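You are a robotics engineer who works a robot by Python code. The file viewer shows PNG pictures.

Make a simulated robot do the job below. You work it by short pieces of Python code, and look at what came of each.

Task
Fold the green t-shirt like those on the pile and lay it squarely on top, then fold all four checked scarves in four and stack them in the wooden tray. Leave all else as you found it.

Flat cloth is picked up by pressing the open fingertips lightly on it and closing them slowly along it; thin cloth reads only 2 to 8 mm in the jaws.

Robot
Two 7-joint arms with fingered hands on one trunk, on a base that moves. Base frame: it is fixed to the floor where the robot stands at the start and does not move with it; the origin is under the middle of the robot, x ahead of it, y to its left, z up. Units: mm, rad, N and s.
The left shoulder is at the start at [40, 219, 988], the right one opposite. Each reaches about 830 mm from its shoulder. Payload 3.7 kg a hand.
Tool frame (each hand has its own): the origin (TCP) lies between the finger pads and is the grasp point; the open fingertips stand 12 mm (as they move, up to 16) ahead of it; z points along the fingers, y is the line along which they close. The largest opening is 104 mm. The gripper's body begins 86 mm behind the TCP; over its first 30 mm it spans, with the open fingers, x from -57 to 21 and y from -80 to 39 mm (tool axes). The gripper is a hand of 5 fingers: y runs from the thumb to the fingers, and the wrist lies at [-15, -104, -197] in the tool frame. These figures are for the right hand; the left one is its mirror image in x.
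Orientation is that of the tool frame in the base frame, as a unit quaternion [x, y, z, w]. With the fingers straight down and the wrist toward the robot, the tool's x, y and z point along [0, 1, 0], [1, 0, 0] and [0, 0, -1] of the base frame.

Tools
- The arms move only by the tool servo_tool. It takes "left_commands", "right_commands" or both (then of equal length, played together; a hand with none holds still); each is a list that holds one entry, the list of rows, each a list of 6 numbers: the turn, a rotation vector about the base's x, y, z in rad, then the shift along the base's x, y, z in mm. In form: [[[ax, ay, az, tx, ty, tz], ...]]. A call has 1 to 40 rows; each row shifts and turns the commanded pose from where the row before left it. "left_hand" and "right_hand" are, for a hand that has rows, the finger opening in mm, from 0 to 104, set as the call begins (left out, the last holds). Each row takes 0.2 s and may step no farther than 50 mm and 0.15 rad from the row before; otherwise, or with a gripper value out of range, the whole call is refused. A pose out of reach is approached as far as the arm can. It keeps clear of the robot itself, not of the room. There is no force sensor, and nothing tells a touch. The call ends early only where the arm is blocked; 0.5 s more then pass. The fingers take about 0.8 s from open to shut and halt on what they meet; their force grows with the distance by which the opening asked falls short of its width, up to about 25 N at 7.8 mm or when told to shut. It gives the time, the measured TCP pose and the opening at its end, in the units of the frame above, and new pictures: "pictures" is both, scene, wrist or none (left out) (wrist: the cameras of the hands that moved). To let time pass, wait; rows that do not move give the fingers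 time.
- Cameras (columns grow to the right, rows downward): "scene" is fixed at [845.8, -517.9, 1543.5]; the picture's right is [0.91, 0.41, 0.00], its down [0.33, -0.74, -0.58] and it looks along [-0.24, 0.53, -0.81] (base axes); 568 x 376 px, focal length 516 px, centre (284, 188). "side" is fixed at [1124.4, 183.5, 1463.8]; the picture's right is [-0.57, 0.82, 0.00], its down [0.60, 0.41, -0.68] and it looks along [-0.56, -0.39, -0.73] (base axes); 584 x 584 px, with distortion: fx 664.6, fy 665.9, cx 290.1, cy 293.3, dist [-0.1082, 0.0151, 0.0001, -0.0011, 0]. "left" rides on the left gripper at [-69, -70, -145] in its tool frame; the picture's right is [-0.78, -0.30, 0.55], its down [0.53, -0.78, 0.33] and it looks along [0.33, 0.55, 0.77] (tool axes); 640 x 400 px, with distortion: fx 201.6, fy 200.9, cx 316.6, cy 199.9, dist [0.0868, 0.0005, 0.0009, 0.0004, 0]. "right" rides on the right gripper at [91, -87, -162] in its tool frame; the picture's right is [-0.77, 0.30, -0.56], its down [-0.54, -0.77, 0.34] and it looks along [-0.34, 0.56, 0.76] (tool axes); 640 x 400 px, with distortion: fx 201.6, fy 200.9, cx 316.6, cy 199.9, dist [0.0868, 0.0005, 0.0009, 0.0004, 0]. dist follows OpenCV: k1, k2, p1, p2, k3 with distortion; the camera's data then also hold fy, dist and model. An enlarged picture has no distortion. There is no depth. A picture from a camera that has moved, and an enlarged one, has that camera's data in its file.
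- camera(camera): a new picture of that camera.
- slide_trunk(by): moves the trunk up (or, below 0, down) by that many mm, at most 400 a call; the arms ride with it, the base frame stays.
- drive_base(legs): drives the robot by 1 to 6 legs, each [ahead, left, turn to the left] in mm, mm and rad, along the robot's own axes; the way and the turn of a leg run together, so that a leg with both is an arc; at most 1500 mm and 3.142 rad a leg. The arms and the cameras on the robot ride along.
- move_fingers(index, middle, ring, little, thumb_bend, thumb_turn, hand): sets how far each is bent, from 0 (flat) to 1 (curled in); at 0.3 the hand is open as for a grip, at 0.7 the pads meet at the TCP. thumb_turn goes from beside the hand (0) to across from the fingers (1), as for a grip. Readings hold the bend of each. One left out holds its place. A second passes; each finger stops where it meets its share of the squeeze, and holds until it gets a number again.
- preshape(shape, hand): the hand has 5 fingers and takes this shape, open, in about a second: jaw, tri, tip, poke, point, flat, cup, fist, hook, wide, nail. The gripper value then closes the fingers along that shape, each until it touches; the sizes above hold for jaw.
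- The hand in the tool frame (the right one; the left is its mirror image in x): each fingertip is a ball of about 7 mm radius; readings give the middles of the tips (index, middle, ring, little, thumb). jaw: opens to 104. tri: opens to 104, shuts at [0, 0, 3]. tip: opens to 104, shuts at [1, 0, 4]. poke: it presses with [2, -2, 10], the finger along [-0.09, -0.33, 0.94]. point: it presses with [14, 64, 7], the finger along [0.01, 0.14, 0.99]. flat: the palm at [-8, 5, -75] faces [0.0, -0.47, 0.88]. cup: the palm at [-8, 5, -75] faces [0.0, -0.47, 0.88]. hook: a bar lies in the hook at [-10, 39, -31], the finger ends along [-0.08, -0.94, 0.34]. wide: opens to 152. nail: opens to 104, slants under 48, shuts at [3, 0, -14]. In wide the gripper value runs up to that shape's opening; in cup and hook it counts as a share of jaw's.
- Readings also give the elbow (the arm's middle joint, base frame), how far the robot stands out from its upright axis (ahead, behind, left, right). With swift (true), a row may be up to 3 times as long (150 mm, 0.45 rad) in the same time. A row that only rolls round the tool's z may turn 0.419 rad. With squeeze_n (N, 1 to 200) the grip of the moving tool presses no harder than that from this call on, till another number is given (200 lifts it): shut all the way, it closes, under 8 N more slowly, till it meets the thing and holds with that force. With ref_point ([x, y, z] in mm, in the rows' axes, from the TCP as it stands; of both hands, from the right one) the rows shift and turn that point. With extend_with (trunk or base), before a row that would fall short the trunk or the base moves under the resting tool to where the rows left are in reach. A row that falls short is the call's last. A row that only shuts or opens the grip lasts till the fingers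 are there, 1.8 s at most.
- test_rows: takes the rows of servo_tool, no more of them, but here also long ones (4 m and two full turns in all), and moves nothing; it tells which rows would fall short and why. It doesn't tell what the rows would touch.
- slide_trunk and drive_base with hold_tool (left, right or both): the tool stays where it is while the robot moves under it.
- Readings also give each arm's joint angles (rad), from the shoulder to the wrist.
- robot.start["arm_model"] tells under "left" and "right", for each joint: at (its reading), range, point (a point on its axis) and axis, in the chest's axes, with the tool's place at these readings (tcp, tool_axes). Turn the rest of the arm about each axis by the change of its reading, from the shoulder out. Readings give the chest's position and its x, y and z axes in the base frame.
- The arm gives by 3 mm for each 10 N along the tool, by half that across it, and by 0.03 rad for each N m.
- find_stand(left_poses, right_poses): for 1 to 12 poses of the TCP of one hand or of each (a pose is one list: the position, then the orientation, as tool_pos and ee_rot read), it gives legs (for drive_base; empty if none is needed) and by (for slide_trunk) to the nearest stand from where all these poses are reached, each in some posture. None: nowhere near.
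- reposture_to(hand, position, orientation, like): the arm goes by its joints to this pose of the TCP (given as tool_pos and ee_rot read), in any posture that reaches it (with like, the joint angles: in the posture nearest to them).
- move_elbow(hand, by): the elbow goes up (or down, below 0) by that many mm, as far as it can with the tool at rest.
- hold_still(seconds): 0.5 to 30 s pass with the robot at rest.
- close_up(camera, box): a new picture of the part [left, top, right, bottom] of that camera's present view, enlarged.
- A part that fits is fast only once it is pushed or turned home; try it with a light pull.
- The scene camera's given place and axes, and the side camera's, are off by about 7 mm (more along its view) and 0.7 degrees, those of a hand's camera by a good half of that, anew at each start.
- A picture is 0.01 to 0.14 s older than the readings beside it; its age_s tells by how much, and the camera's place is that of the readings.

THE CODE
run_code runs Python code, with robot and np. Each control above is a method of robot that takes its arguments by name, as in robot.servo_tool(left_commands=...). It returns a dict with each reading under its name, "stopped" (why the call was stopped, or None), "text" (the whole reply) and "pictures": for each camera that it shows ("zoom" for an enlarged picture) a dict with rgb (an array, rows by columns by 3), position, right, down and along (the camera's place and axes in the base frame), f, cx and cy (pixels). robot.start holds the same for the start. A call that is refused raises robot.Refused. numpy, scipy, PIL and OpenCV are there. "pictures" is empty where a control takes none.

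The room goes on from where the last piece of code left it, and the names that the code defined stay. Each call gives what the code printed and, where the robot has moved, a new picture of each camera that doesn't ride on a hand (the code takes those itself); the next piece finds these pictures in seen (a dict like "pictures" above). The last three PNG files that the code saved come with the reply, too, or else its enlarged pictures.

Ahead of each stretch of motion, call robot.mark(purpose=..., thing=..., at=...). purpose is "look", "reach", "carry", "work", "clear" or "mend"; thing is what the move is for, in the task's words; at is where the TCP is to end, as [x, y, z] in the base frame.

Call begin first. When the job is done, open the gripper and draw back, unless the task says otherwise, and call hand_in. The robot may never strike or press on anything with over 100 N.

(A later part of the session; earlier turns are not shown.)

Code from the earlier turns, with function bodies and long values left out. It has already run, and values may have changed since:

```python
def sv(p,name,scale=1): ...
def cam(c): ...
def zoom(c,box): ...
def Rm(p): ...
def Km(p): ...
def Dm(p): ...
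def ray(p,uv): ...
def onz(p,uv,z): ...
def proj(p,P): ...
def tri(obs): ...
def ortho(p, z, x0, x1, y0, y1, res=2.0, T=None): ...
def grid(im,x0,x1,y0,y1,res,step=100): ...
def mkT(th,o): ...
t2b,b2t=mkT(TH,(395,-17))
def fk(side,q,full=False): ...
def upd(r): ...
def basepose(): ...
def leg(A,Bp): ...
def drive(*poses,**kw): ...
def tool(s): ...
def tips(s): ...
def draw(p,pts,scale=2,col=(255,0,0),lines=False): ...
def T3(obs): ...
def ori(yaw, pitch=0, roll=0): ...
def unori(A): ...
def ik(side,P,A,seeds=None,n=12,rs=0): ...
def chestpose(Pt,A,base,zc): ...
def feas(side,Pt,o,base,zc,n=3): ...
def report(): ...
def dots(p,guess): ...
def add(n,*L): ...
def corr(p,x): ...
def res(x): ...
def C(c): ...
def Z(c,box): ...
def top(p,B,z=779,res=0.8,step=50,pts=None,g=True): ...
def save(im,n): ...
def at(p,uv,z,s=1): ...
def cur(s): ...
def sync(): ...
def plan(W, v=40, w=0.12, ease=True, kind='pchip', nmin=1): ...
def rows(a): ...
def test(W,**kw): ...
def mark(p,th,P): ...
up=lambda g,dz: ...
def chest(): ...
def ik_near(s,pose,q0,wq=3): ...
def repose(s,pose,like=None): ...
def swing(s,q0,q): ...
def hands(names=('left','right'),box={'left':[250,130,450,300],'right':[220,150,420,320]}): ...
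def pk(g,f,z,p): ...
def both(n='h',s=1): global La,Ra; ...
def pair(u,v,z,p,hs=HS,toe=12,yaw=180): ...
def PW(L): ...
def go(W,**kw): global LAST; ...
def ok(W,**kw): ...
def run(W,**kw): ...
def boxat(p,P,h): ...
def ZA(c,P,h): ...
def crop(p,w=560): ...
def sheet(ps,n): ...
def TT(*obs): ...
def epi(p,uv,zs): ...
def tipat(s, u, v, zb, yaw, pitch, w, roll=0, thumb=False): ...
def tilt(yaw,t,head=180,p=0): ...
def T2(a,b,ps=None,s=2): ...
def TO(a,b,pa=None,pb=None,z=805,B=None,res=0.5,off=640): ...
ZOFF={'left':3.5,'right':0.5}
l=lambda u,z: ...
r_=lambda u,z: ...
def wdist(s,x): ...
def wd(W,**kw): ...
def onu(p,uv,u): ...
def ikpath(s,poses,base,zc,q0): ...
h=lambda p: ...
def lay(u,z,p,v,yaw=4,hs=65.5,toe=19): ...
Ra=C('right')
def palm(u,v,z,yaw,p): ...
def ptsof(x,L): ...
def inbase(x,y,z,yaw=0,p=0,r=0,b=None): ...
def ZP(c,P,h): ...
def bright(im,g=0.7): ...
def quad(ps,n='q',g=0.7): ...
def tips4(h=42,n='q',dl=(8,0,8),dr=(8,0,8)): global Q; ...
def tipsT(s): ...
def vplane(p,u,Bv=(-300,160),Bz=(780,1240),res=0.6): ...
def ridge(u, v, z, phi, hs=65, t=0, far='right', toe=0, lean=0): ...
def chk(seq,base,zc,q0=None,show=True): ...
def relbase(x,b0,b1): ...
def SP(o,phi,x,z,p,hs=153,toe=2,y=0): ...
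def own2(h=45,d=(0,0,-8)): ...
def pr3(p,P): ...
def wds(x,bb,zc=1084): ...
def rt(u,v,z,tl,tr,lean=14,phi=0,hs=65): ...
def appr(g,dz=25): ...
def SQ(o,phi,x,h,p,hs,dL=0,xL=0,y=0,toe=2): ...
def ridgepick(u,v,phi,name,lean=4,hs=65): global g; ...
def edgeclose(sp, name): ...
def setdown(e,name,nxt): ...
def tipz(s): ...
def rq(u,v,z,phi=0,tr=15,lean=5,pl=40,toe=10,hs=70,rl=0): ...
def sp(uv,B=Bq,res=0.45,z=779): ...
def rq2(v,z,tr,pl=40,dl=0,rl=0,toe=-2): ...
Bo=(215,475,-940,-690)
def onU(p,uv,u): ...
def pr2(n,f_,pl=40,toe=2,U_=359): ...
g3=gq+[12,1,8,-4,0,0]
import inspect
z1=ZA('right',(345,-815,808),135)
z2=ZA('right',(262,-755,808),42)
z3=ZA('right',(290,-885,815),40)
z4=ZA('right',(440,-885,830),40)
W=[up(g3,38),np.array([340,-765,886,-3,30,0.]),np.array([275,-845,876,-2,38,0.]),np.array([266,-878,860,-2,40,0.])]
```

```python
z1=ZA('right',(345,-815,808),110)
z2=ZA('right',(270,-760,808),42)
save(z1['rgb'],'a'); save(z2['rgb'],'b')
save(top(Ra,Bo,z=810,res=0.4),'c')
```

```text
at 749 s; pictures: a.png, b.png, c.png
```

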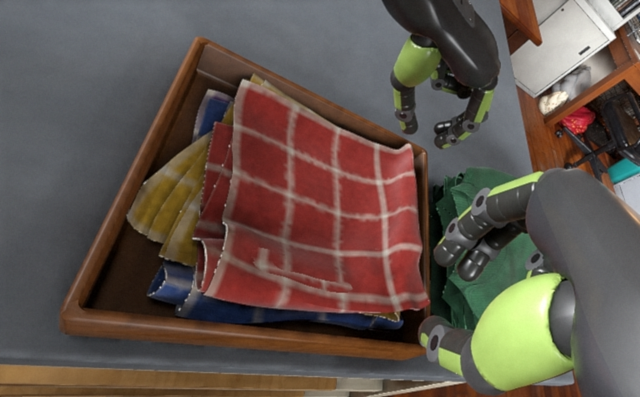

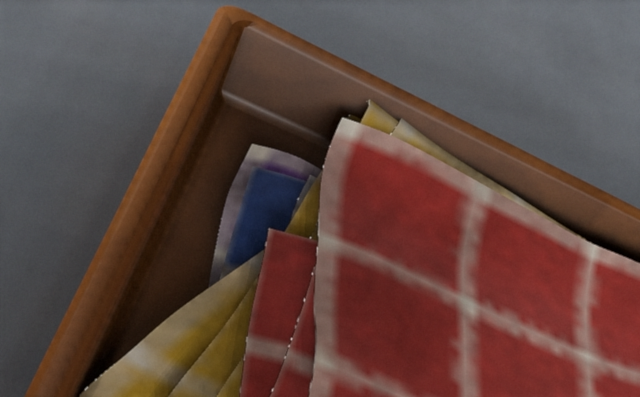

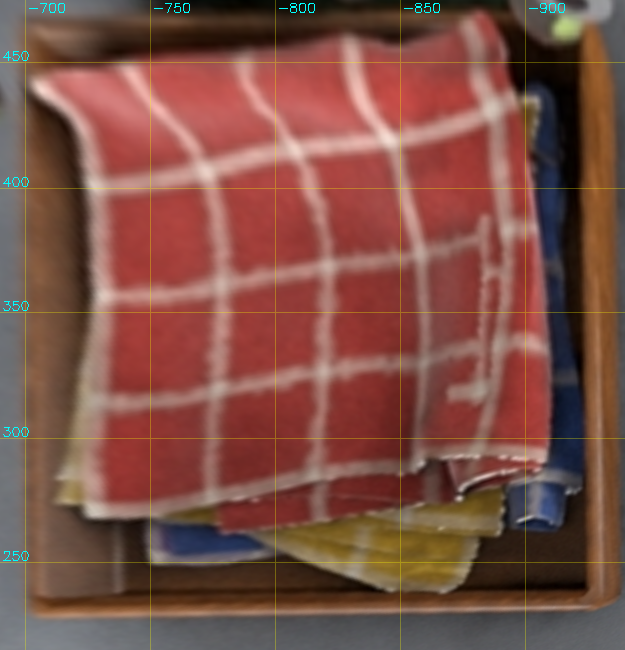

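```python
Ra0=Ra; z30=ZA('right',(290,-885,815),40)
W=[np.array([345,-765,886,-3,30,0.]),np.array([280,-840,876,-2,38,0.]),np.array([266,-875,860,-2,40,0.])]
mark('mend','red scarf',W[-1])
run({'left':W},grip=26)
both()
zl=ZA('left',(290,-875,818),55)
save(zl['rgb'],'a'); save(z30['rgb'],'b')
```

```text
left [ 265.6 -874.2  860.6   -1.9   40.    -0.2] err [-0.4  0.8  0.6  0.1 -0.  -0.2] w 26.9 t 751.7
at 752 s; pictures: scene, side, h.png, a.png, b.png
```

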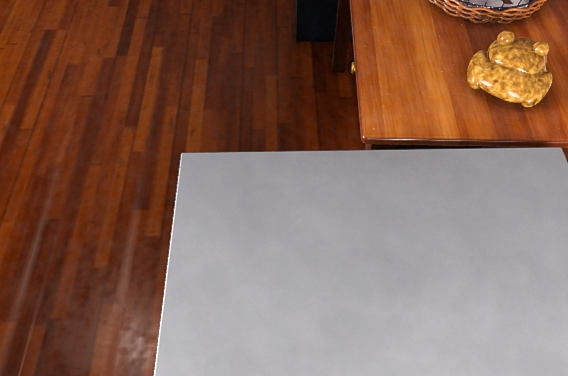

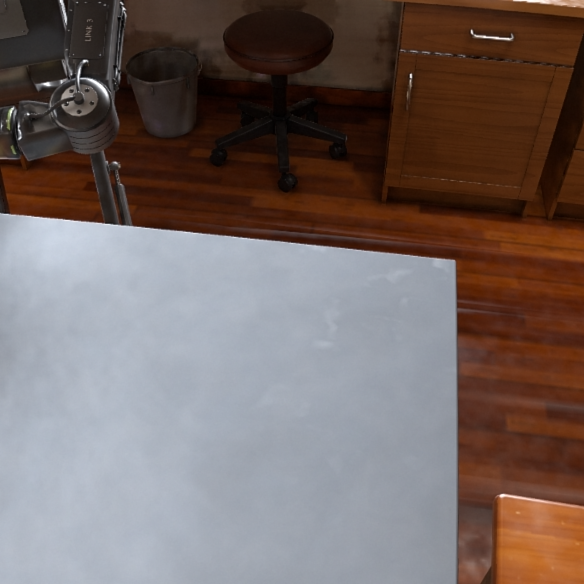

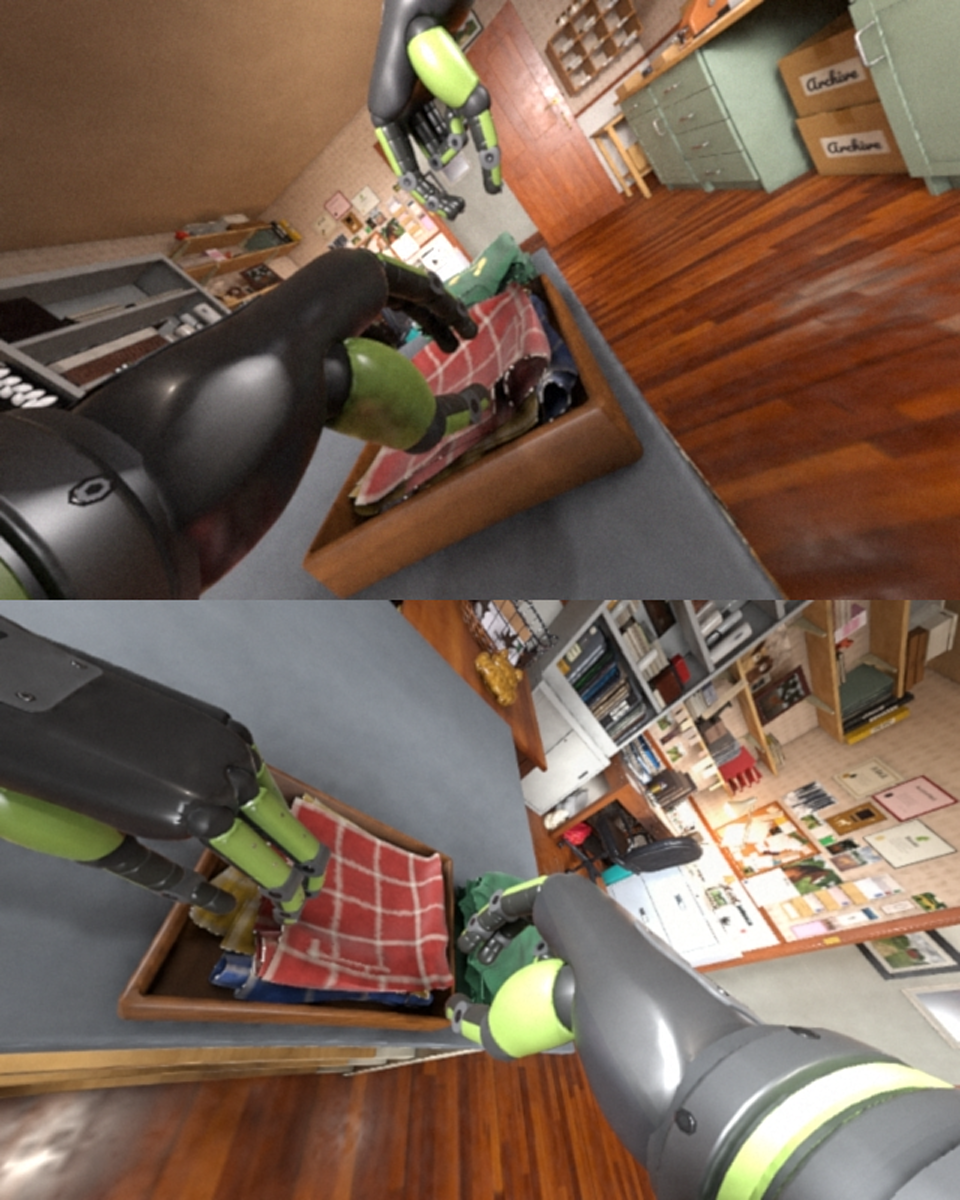

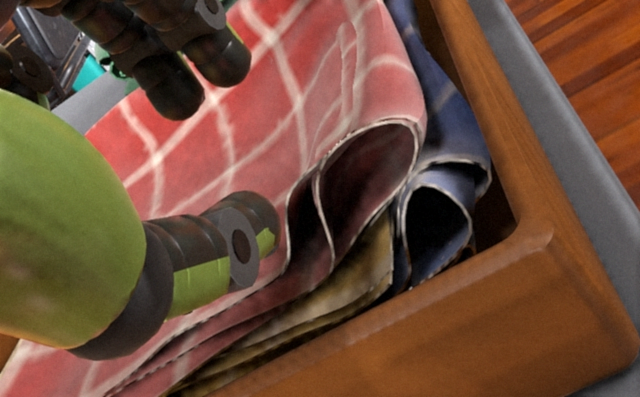

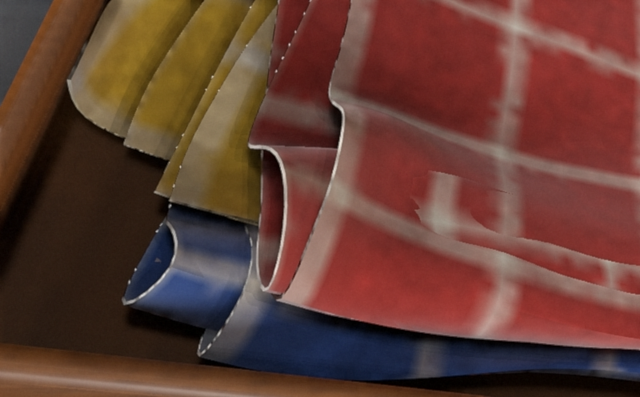

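```python
print('inner foot',TT((zl,(333,265)),(z30,(250,146))))
print('inner steptop',TT((zl,(317,178)),(z30,(275,152))))
print('inner top',TT((zl,(355,134)),(z30,(286,205))))
print('outer foot',TT((zl,(288,262)),(z30,(331,95))))
print('outer steptop',TT((zl,(289,200)),(z30,(342,110))))
print('apex',TT((zl,(417,140)),(z30,(268,291))))
print('bottom',TT((zl,(385,205)),(z30,(258,240))))
zr=ZA('right',(275,-880,830),50)
save(zr['rgb'],'a')
print(ZOFF)
def tp(s,P,w):
    A=ori(*P[3:]);o=t2b(P[:3])
    return [b2t(o+A@np.array(t)).round(1) for t in ([0,-(w/2+7.5),3],[-6 if s=='left' else 6,w/2+7.5,4])]
T=tp('left',cur('left'),26.9);print(T)
for t in T: print(proj(zl,t2b(t)[None]),proj(zr,t2b(t)[None]))
```

```text
inner foot (array([ 274.9, -872.9,  808.6]), [0.6, 0.6])
inner steptop (array([ 277.9, -883.9,  832.3]), [0.4, 0.4])
inner top (array([ 282.8, -897.2,  835.3]), [1.4, 1.4])
outer foot (array([ 287.8, -855.2,  807.6]), [0.2, 0.2])
outer steptop (array([ 288.9, -867.4,  824.7]), [1.1, 1.1])
apex (array([ 286.2, -910.2,  822.2]), [0.3, 0.3])
bottom (array([ 282.2, -894.4,  811.9]), [1.9, 1.9])
{'left': 3.5, 'right': 0.5}
[array([ 251.5, -873.7,  844.8]), array([ 284. , -880.8,  871. ])]
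[[247.6 229.5]] [[227.3 129.2]]
[[218.8  67.3]] [[390.4 151.8]]
at 752 s; pictures: a.png
```

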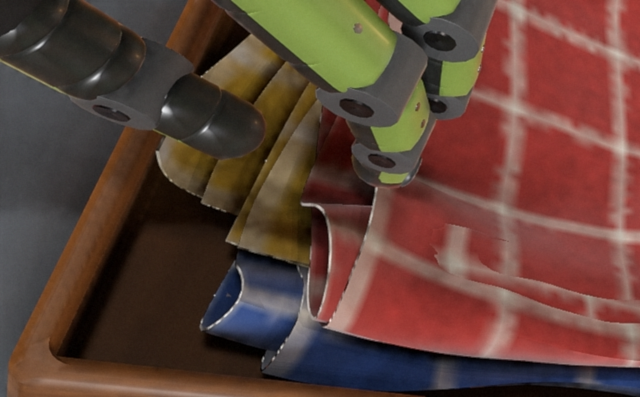

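```python
zl2=ZA('left',(420,-885,825),32)
zr2=ZA('right',(420,-880,825),45)
save(zl2['rgb'],'a'); save(zr2['rgb'],'b')
```

```text
at 752 s; pictures: a.png, b.png
```

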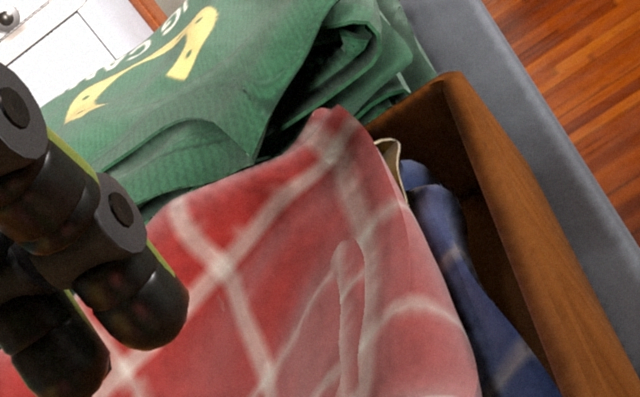

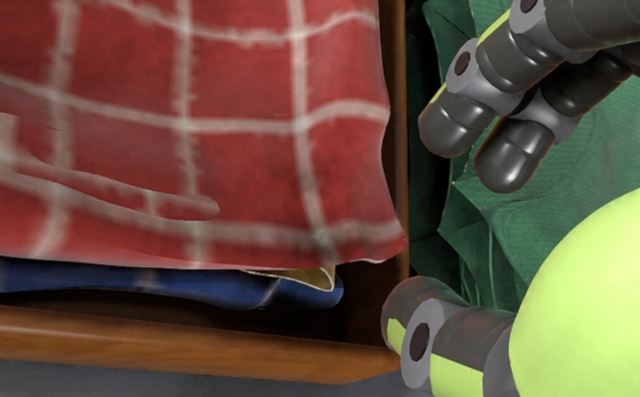

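```python
for n,a,b in [('mid x1',(333,153),(315,235)),('s3 x1',(222,268),(302,125)),('tip',(335,108),(405,240)),('mid x2',(360,225),(193,225)),('mid x3',(372,330),(58,202)),('poke end',(347,241),(218,207)),('s3 x2',(265,380),(183,121)),('s3 far',(178,200),(385,113)),('yellow tip',(400,142),(333,290)),('s2 x1',(122,365),(297,33))]:
    print(n,TT((zl2,a),(zr2,b)))
zl3=ZA('left',(360,-890,825),75)
save(zl3['rgb'],'a')
```

```text
mid x1 (array([ 412.2, -896.5,  835.9]), [0.1, 0.1])
s3 x1 (array([ 409.9, -855. ,  827.6]), [0.1, 0.1])
tip (array([ 448.8, -894.9,  836.3]), [3.0, 3.0])
mid x2 (array([ 372.2, -899.1,  830.5]), [0.2, 0.2])
mid x3 (array([ 333.8, -897. ,  824.7]), [0.7, 0.7])
poke end (array([ 382.1, -891.1,  825.5]), [1.2, 1.2])
s3 x2 (array([ 373.4, -857.3,  810.3]), [0.2, 0.2])
s3 far (array([ 434.7, -849.3,  843.2]), [0.1, 0.1])
yellow tip (array([ 428.7, -909.2,  823. ]), [0.3, 0.3])
s2 x1 (array([ 409.4, -814.6,  820.5]), [0.1, 0.1])
at 752 s; pictures: a.png
```

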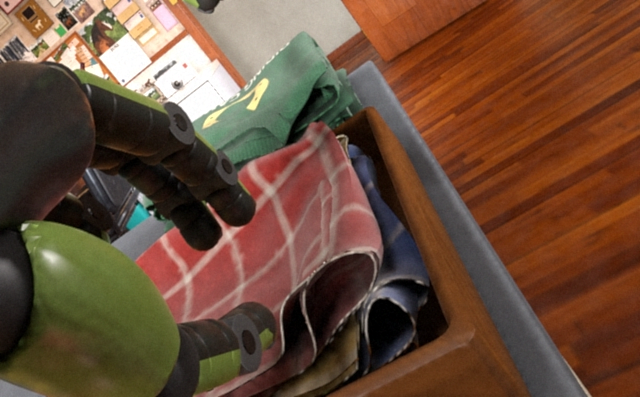

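```python
th,e=TT((zl,(250,221)),(zr,(236,128)));print(th,e,th-T[0])
off=th-T[0]
def thumbpose(u,v,z,yaw,pitch,w):
    P=np.array([0,0,0,yaw,pitch,0.]);A=ori(yaw,pitch,0)
    d=b2t(t2b([0,0,0])+A@np.array([0,-(w/2+7.5),3]))
    P[:3]=np.array([u,v,z])-d-off;return P
WL=[thumbpose(262,-891,831,-2,39,26),thumbpose(279,-893,824,-2,38,26)]
print(WL, thumbpose(297,-892,821,-2,38,26))
RP=np.array([402,-893,905,88,12,-5.])
print(ok({'left':WL,'right':[RP,RP+[0,0,-10,0,0,0]]}))
```

```text
[ 253.2 -873.9  845.6] [0.7, 0.7] [ 1.7 -0.2  0.8]
[array([ 274.3, -891.3,  845.4,   -2. ,   39. ,    0. ]), array([ 291.6, -893.3,  838.2,   -2. ,   38. ,    0. ])] [ 309.6 -892.3  835.2   -2.    38.     0. ]
True
at 752 s; pictures: scene, side
```

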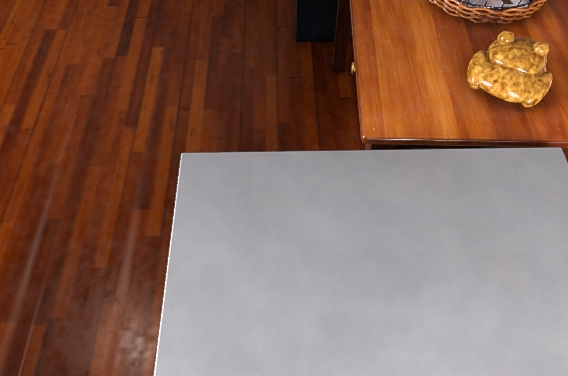

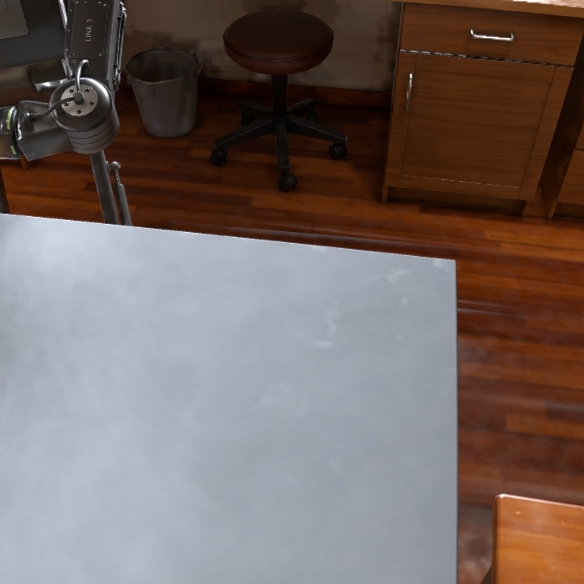

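```python
L0=thumbpose(297,-892,821,-2,38,26)
def pr(du,v,z,dz=-6,yl=-2,yr=88,pl=38,prr=12):
    return (np.array([L0[0]+du,v,z,yl,pl,0.]),np.array([L0[0]+du+100,v-1,z+dz,yr,prr,-5.]))
path=[pr(0,-891,850),pr(-5,-878,905),pr(-12,-840,965),pr(-20,-770,1005),pr(-22,-690,1005),pr(-22,-680,985),pr(-22,-760,962),pr(-22,-830,922),pr(-22,-878,874),pr(-22,-901,836)]
W=PW(path);wd(W);print(ok(W))
```

```text
left wrist dist 408 508
right wrist dist 467 549
True
at 752 s; pictures: scene, side
```

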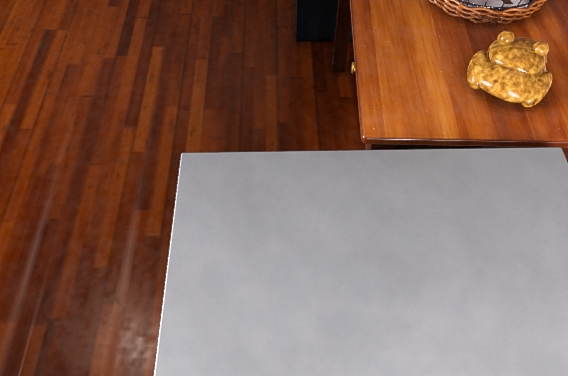

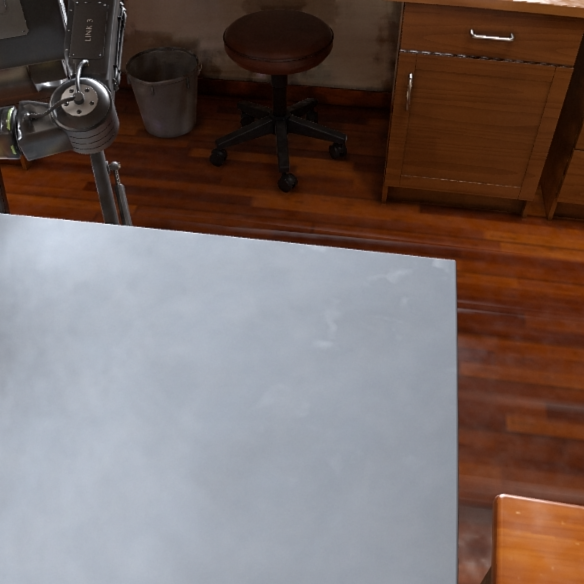

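```python
mark('mend','red scarf',WL[-1])
run({'left':WL,'right':[np.array([398,-908,918,81,11,-5.]),np.array([408,-895,895,88,12,-5.])]},grip={'right':32},v=16)
both()
zl=ZA('left',(290,-885,822),50);zr=ZA('right',(295,-885,825),55)
save(zl['rgb'],'a'); save(zr['rgb'],'b')
```

```text
left [ 291.6 -892.2  839.3   -2.    38.2    0.2] err [-0.   1.1  1.1 -0.   0.2  0.2] w 26.9 t 753.3
right [ 406.  -895.   895.9   88.    12.    -5.1] err [-2.  -0.   0.9 -0.  -0.  -0.1] w 31.7 t 753.3
at 753 s; pictures: scene, side, h.png, a.png, b.png
```

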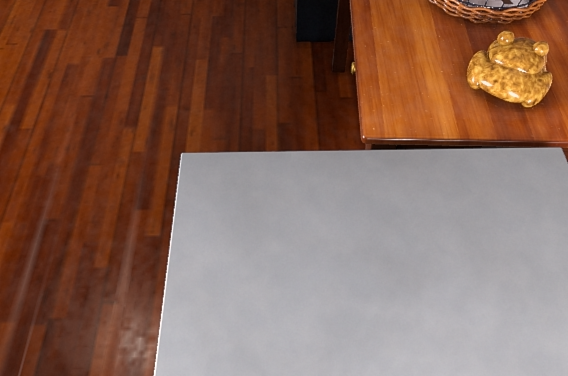

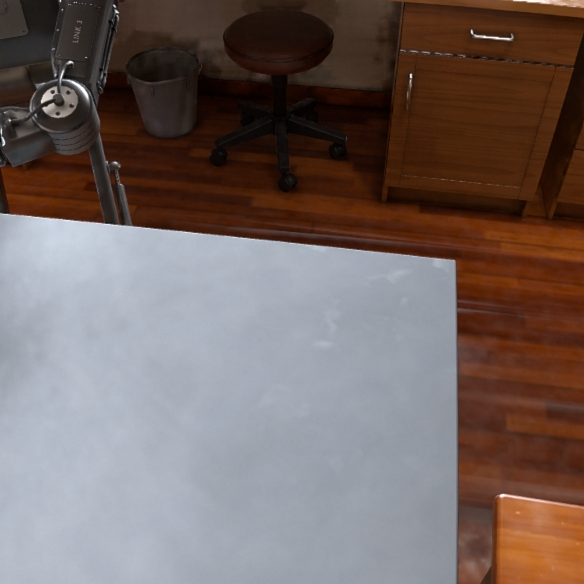

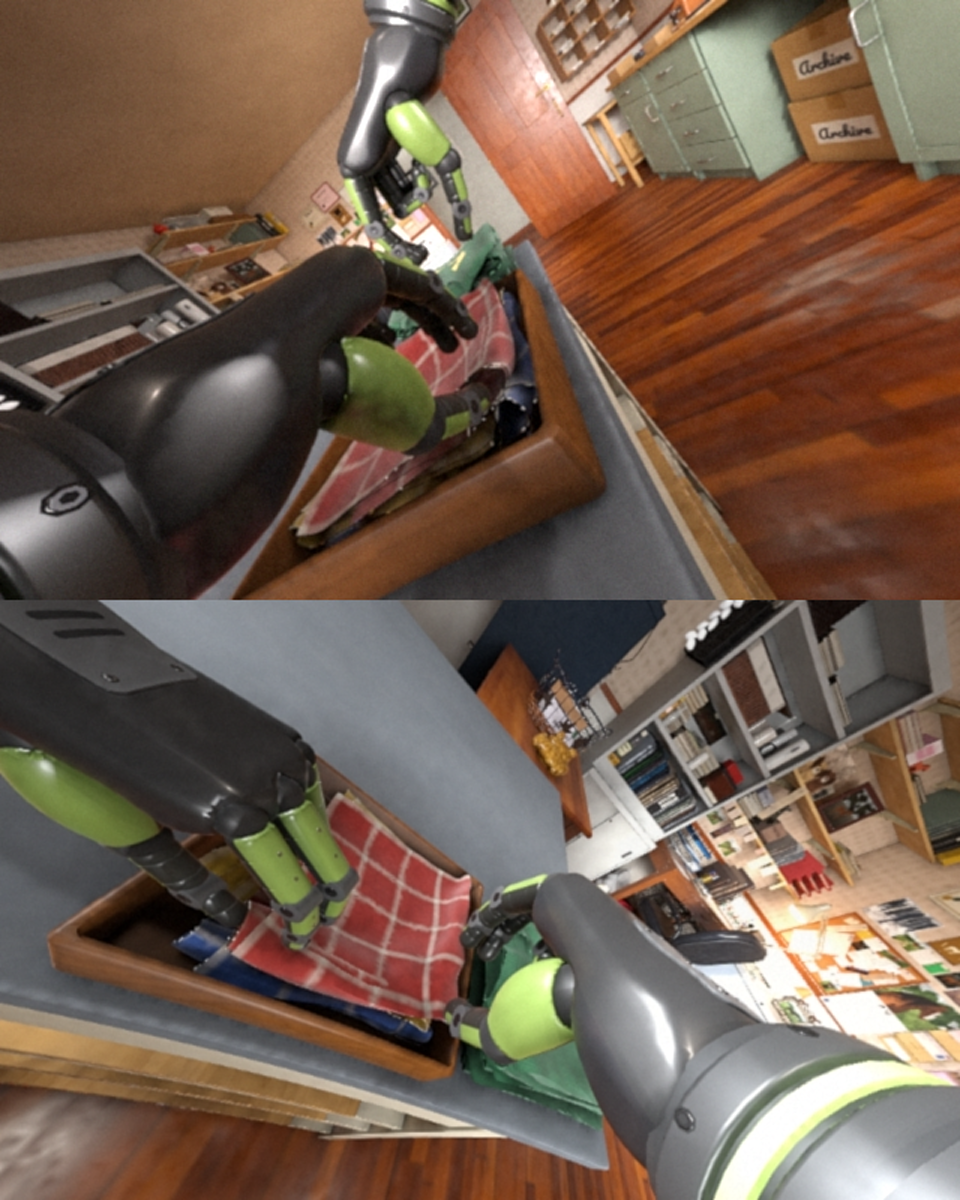

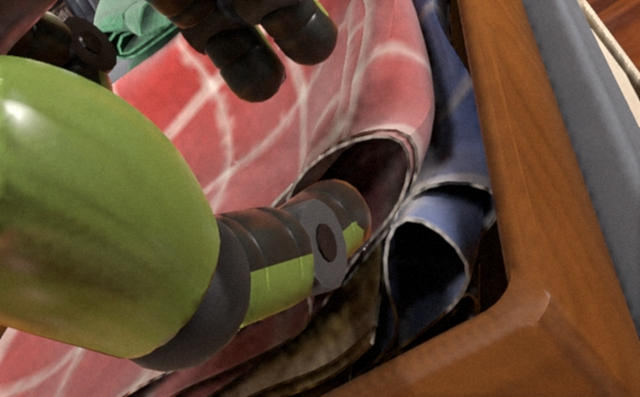

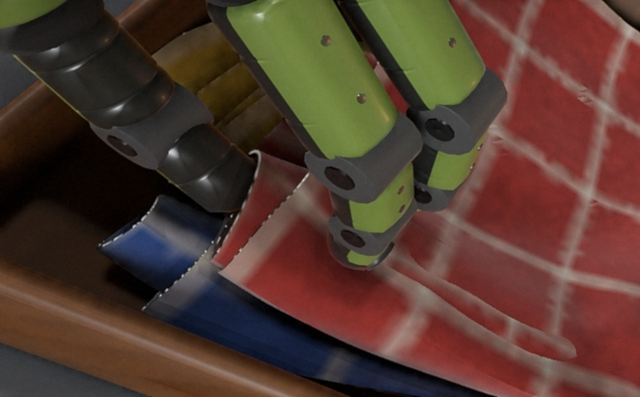

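```python
L0=thumbpose(295,-893,820,-2,40,26);print(L0)
run({'left':[L0]},v=10,ease=False)
q1=[ZA('left',(295,-885,825),45),ZA('right',(300,-888,828),45)]
run({'left':[L0+[-1,0,-1,0,0,0]]},grip=0,sq=7,hold=3)
q2=[ZA('left',(295,-885,825),45),ZA('right',(300,-888,828),45)]
quad(q1+q2,'q',0.7)
```

```text
[ 307.1 -893.3  834.7   -2.    40.     0. ]
left [ 306.7 -892.2  834.7   -2.1   39.9    0.2] err [-0.4  1.1  0.  -0.1 -0.1  0.2] w 26.9 t 754.1
left [ 306.1 -892.1  834.    -2.    39.9    0.1] err [ 0.   1.2  0.3  0.  -0.1  0.1] w 0.0 t 755.4
at 756 s; pictures: scene, side, q.png
```

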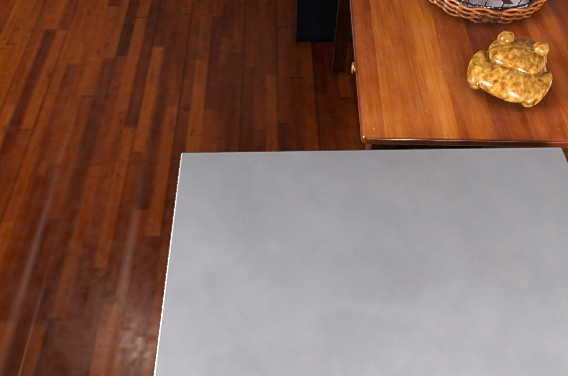

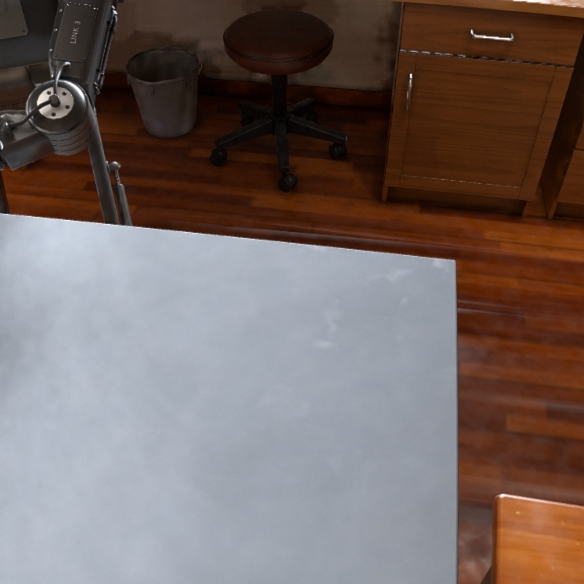

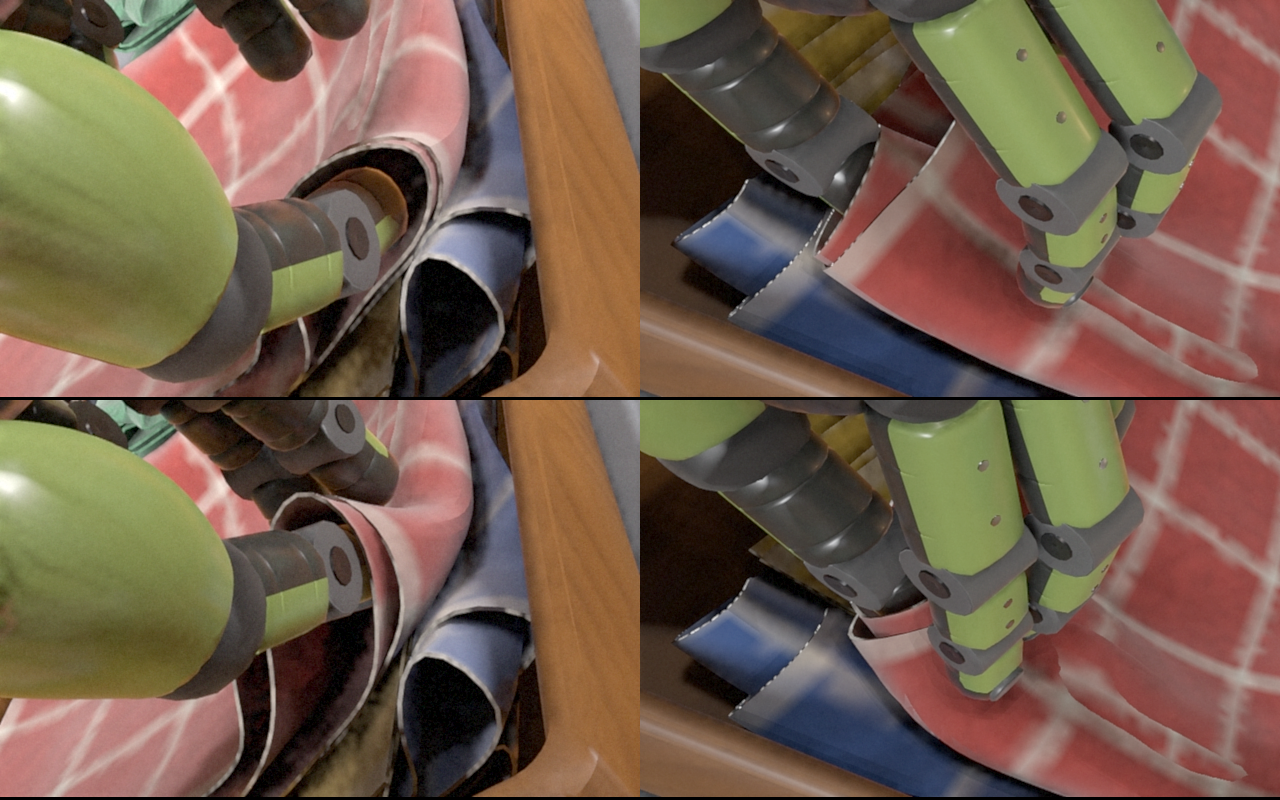

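```python
L1=np.array([304,-884,868,-2,38,0.])
mark('mend','red scarf',L1)
run({'left':[L1]},v=16)
both()
zl2=ZA('left',(400,-890,838),45);zr2=ZA('right',(395,-885,835),65)
save(zl2['rgb'],'a'); save(zr2['rgb'],'b')
```

```text
left [ 304.5 -883.5  869.1   -2.    38.2    0.2] err [ 0.5  0.5  1.1 -0.   0.2  0.2] w 0.0 t 757.4
at 758 s; pictures: scene, side, h.png, a.png, b.png
```

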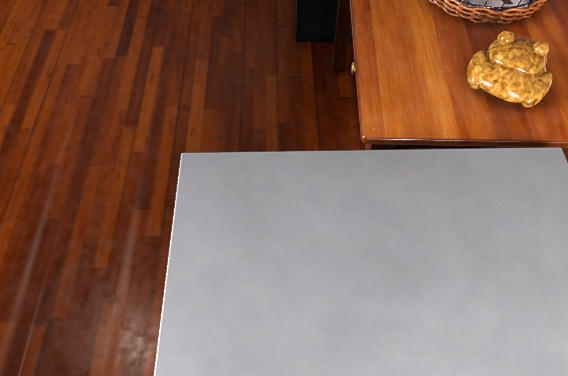

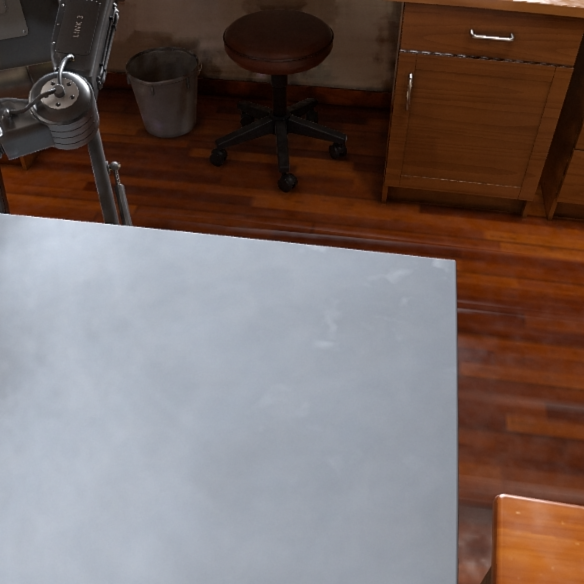

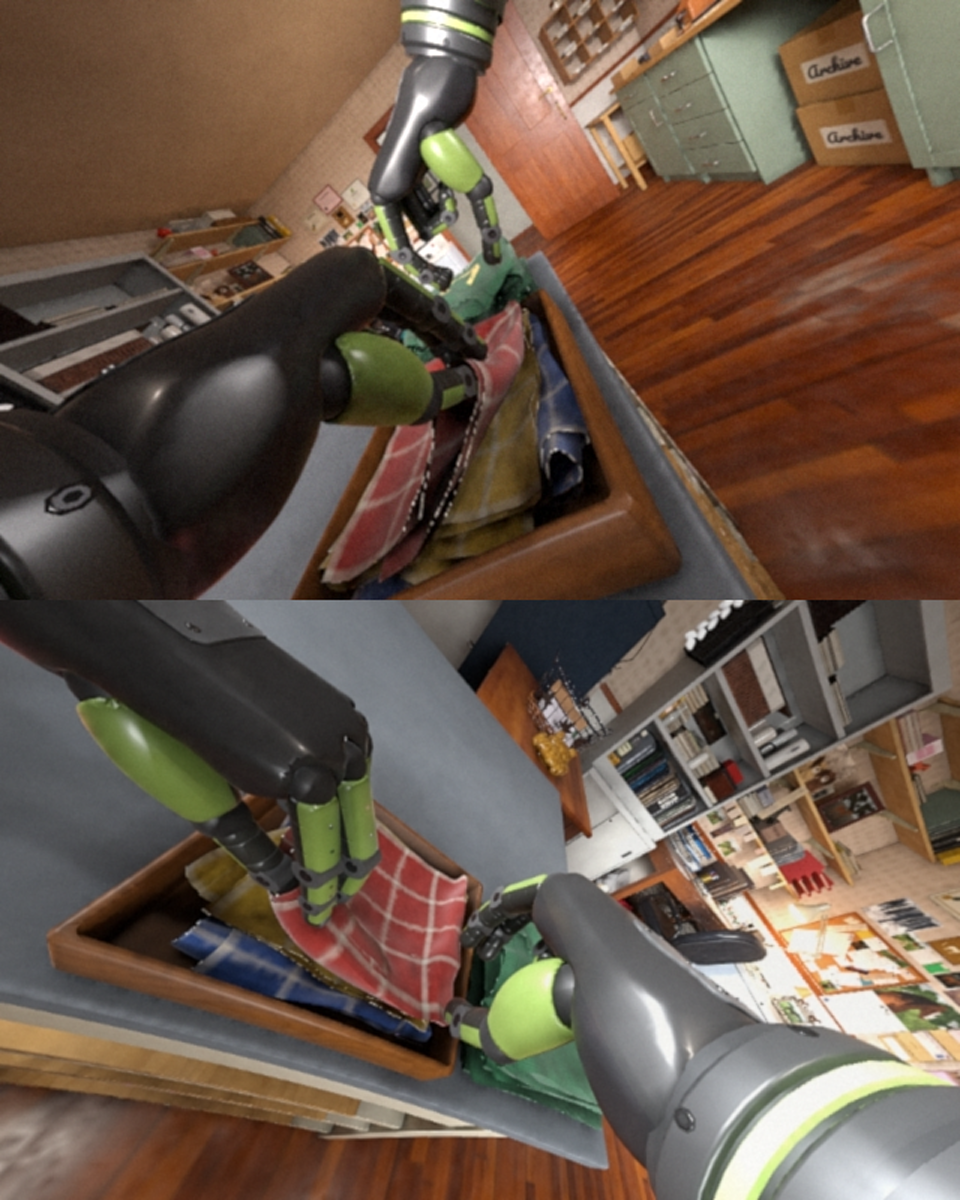

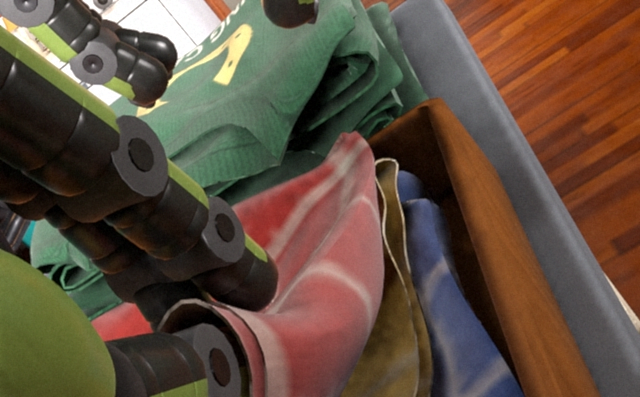

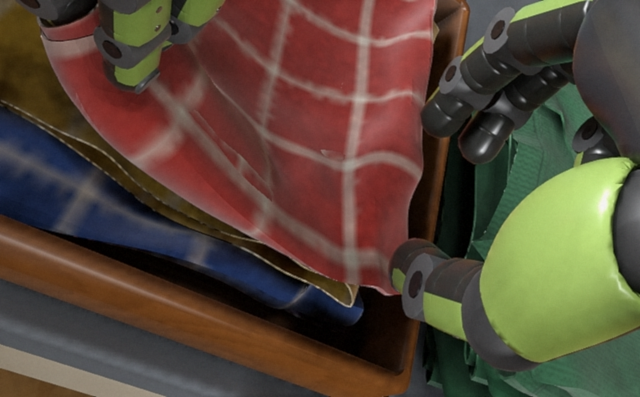

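```python
zl2=ZA('left',(410,-892,832),24);zr2=ZA('right',(410,-890,832),42)
save(zl2['rgb'],'a'); save(zr2['rgb'],'b')
for P in [(412,-896,836),(372,-899,836),(429,-909,823),(410,-855,828)]:
    print(P,proj(zl2,t2b(P)[None]),proj(zr2,t2b(P)[None]))
```

```text
(412, -896, 836) [[325.3 163.9]] [[328.8 223.5]]
(372, -899, 836) [[347.8 269.5]] [[184.1 164.3]]
(429, -909, 823) [[425.  136.6]] [[340.1 312.2]]
(410, -855, 828) [[165.7 325.6]] [[344.4  88.4]]
at 758 s; pictures: a.png, b.png
```

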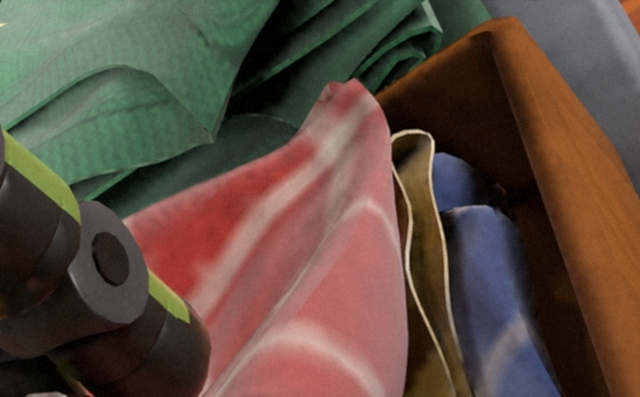

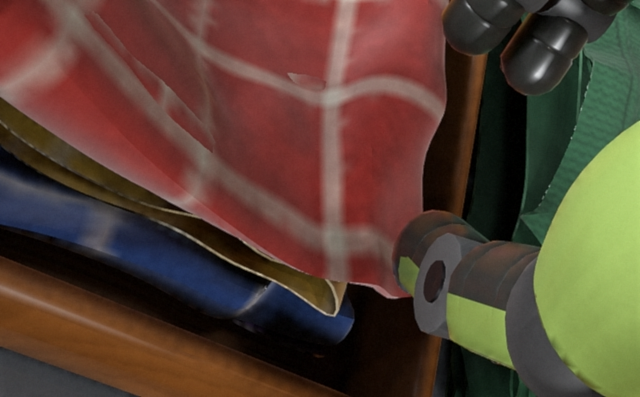

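```python
for n,a,b in [('mid x1',(328,148),(334,240)),('s3 x1',(207,282),(334,96)),('mid x2',(335,228),(203,157)),('apex x2',(372,203),(192,187)),('apex x1',(368,98),(340,270)),('tip',(355,80),(400,293)),('yellow tip',(433,140),(335,314)),('yellow tip2',(410,131),(346,290)),('mid x3',(262,345),(65,15))]:
    print(n,TT((zl2,a),(zr2,b)))
zz=ZA('left',(407,-895,893),26);z4=ZA('right',(407,-895,893),45)
Pr=cur('right');T=tp('right',Pr,31.7);print(T)
for t in T: print(proj(zz,t2b(t)[None]),proj(z4,t2b(t)[None]))
save(zz['rgb'],'a'); save(z4['rgb'],'b')
```

```text
mid x1 (array([ 414.3, -898.5,  836.9]), [1.0, 1.0])
s3 x1 (array([ 403.9, -866.2,  834.4]), [2.7, 2.7])
mid x2 (array([ 372.9, -900.2,  842.7]), [1.2, 1.2])
apex x2 (array([ 373.1, -907.1,  842.7]), [1.0, 1.0])
apex x1 (array([ 415.7, -907.7,  840.4]), [0.5, 0.5])
tip (array([ 436.4, -904. ,  836.7]), [0.1, 0.1])
yellow tip (array([ 428.4, -909.7,  821.9]), [0.2, 0.2])
yellow tip2 (array([ 426.4, -906.7,  827.1]), [1.4, 1.4])
mid x3 (array([ 330.4, -894.2,  854.4]), [2.8, 2.8])
[array([ 405.9, -917.6,  888.5]), array([ 401.7, -871.4,  896.7])]
[[439.4 141.8]] [[284.6 300.6]]
[[198.2 269.9]] [[329.1  98.9]]
at 758 s; pictures: a.png, b.png
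```

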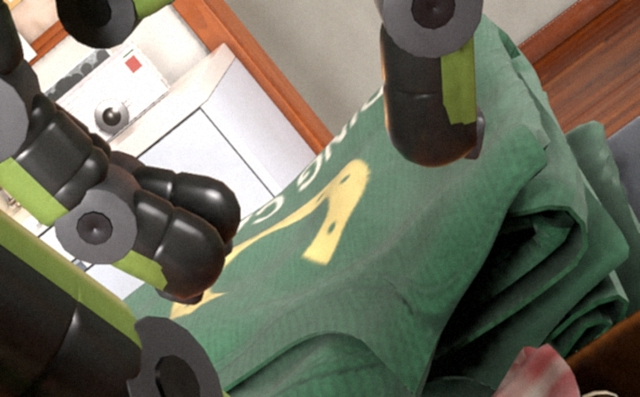

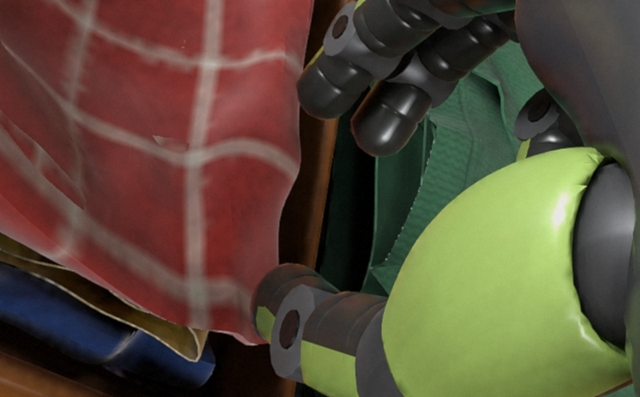

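```python
o1=TT((zz,(428,127)),(z4,(283,298)))[0]-T[0];o2=TT((zz,(190,262)),(z4,(326,92)))[0]-T[1];print(o1,o2)
R0=np.array([398,-896,832,88,4,-5.]);print(tp('right',R0,32))
mark('mend','red scarf',R0)
run({'right':[np.array([400,-896,862,88,6,-5.]),R0]},v=14)
q1=[ZA('left',(400,-892,835),30),ZA('right',(400,-890,835),50)]
save(q1[0]['rgb'],'a'); save(q1[1]['rgb'],'b')
```

```text
[-3.  -1.   3.5] [-3.  -0.9  2.4]
[array([ 397.5, -919.2,  827.4]), array([ 393.2, -872.1,  829.1])]
right [ 396.3 -896.1  833.    88.     4.    -5.2] err [-1.7 -0.1  1.  -0.  -0.  -0.2] w 31.7 t 759.4
at 759 s; pictures: scene, side, a.png, b.png
```

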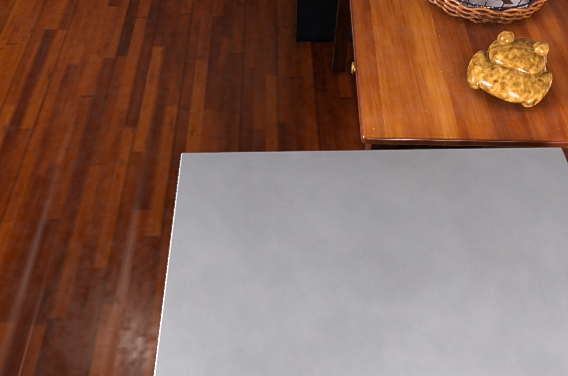

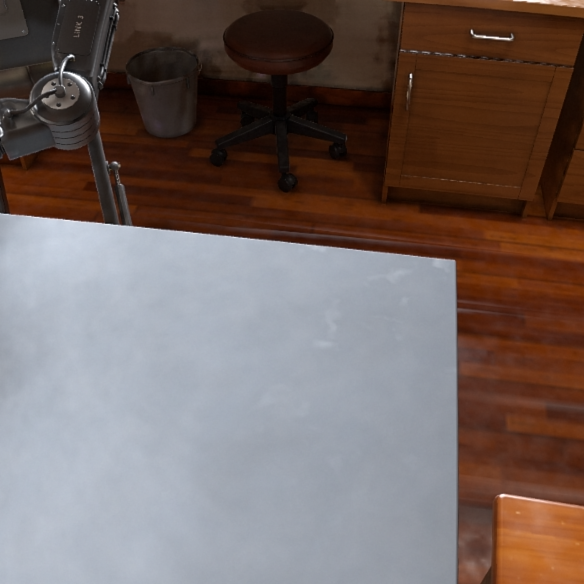

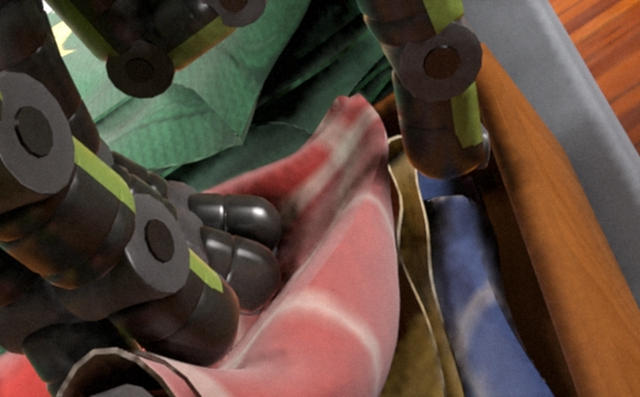

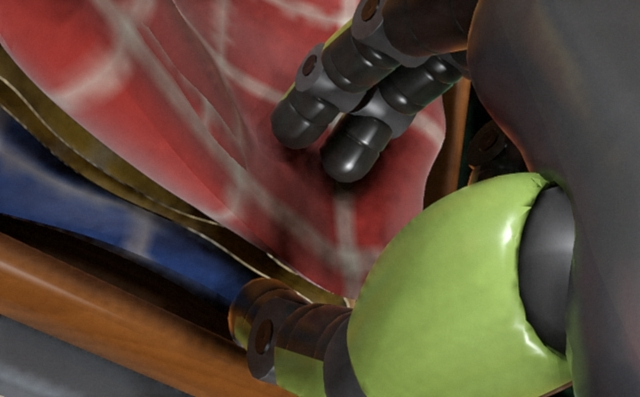

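```python
def match(pa,uv,pb,poly):
    poly=np.array(poly,float);best=None
    for i in range(len(poly)-1):
        for t in np.linspace(0,1,30):
            X,e=TT((pa,uv),(pb,poly[i]*(1-t)+poly[i+1]*t))
            if best is None or e[0]<best[1][0]:best=(X,e)
    return best
e1=[(402,137),(388,165),(401,200),(397,250),(420,310),(442,370)]
e2=[(402,137),(420,180),(428,240),(440,310),(462,380)]
for uv in [(190,212),(230,234),(270,260),(310,283)]: print('upper',uv,match(q1[1],uv,q1[0],e1))
for uv in [(180,222),(230,255),(262,274)]: print('lower',uv,match(q1[1],uv,q1[0],e2))
print(TT((q1[0],(440,142)),(q1[1],(262,312))),TT((q1[0],(248,275)),(q1[1],(298,122))))
```

```text
upper (190, 212) (array([ 365.2, -910.4,  837.6]), [0.0, 0.0])
upper (230, 234) (array([ 379.5, -908.1,  832.2]), [0.0, 0.0])
upper (270, 260) (array([ 387.3, -911.9,  839.4]), [0.0, 0.0])
upper (310, 283) (array([ 404.6, -909.1,  832.7]), [0.0, 0.0])
lower (180, 222) (array([ 376.1, -903. ,  812.4]), [0.0, 0.0])
lower (230, 255) (array([ 385.2, -909.6,  825.3]), [0.0, 0.0])
lower (262, 274) (array([ 387.3, -915. ,  837.9]), [0.0, 0.0])
(array([ 392.6, -920.7,  834.2]), [0.6, 0.6]) (array([ 386.9, -874. ,  835.4]), [0.1, 0.1])
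at 759 s; pictures: none, as the robot has not moved
```

```python
R1=R0+[0,-1,-2,0,0,0]
run({'right':[R1]},grip=0,sq=7,hold=4)
q2=[ZA('left',(400,-892,835),30),ZA('right',(400,-890,835),50)]
quad(q1+q2,'q',0.7)
```

```text
right [ 396.5 -897.7  831.5   88.     4.    -5.2] err [-1.5 -0.7  1.5 -0.  -0.  -0.2] w 0.0 t 760.9
at 762 s; pictures: scene, side, q.png
```

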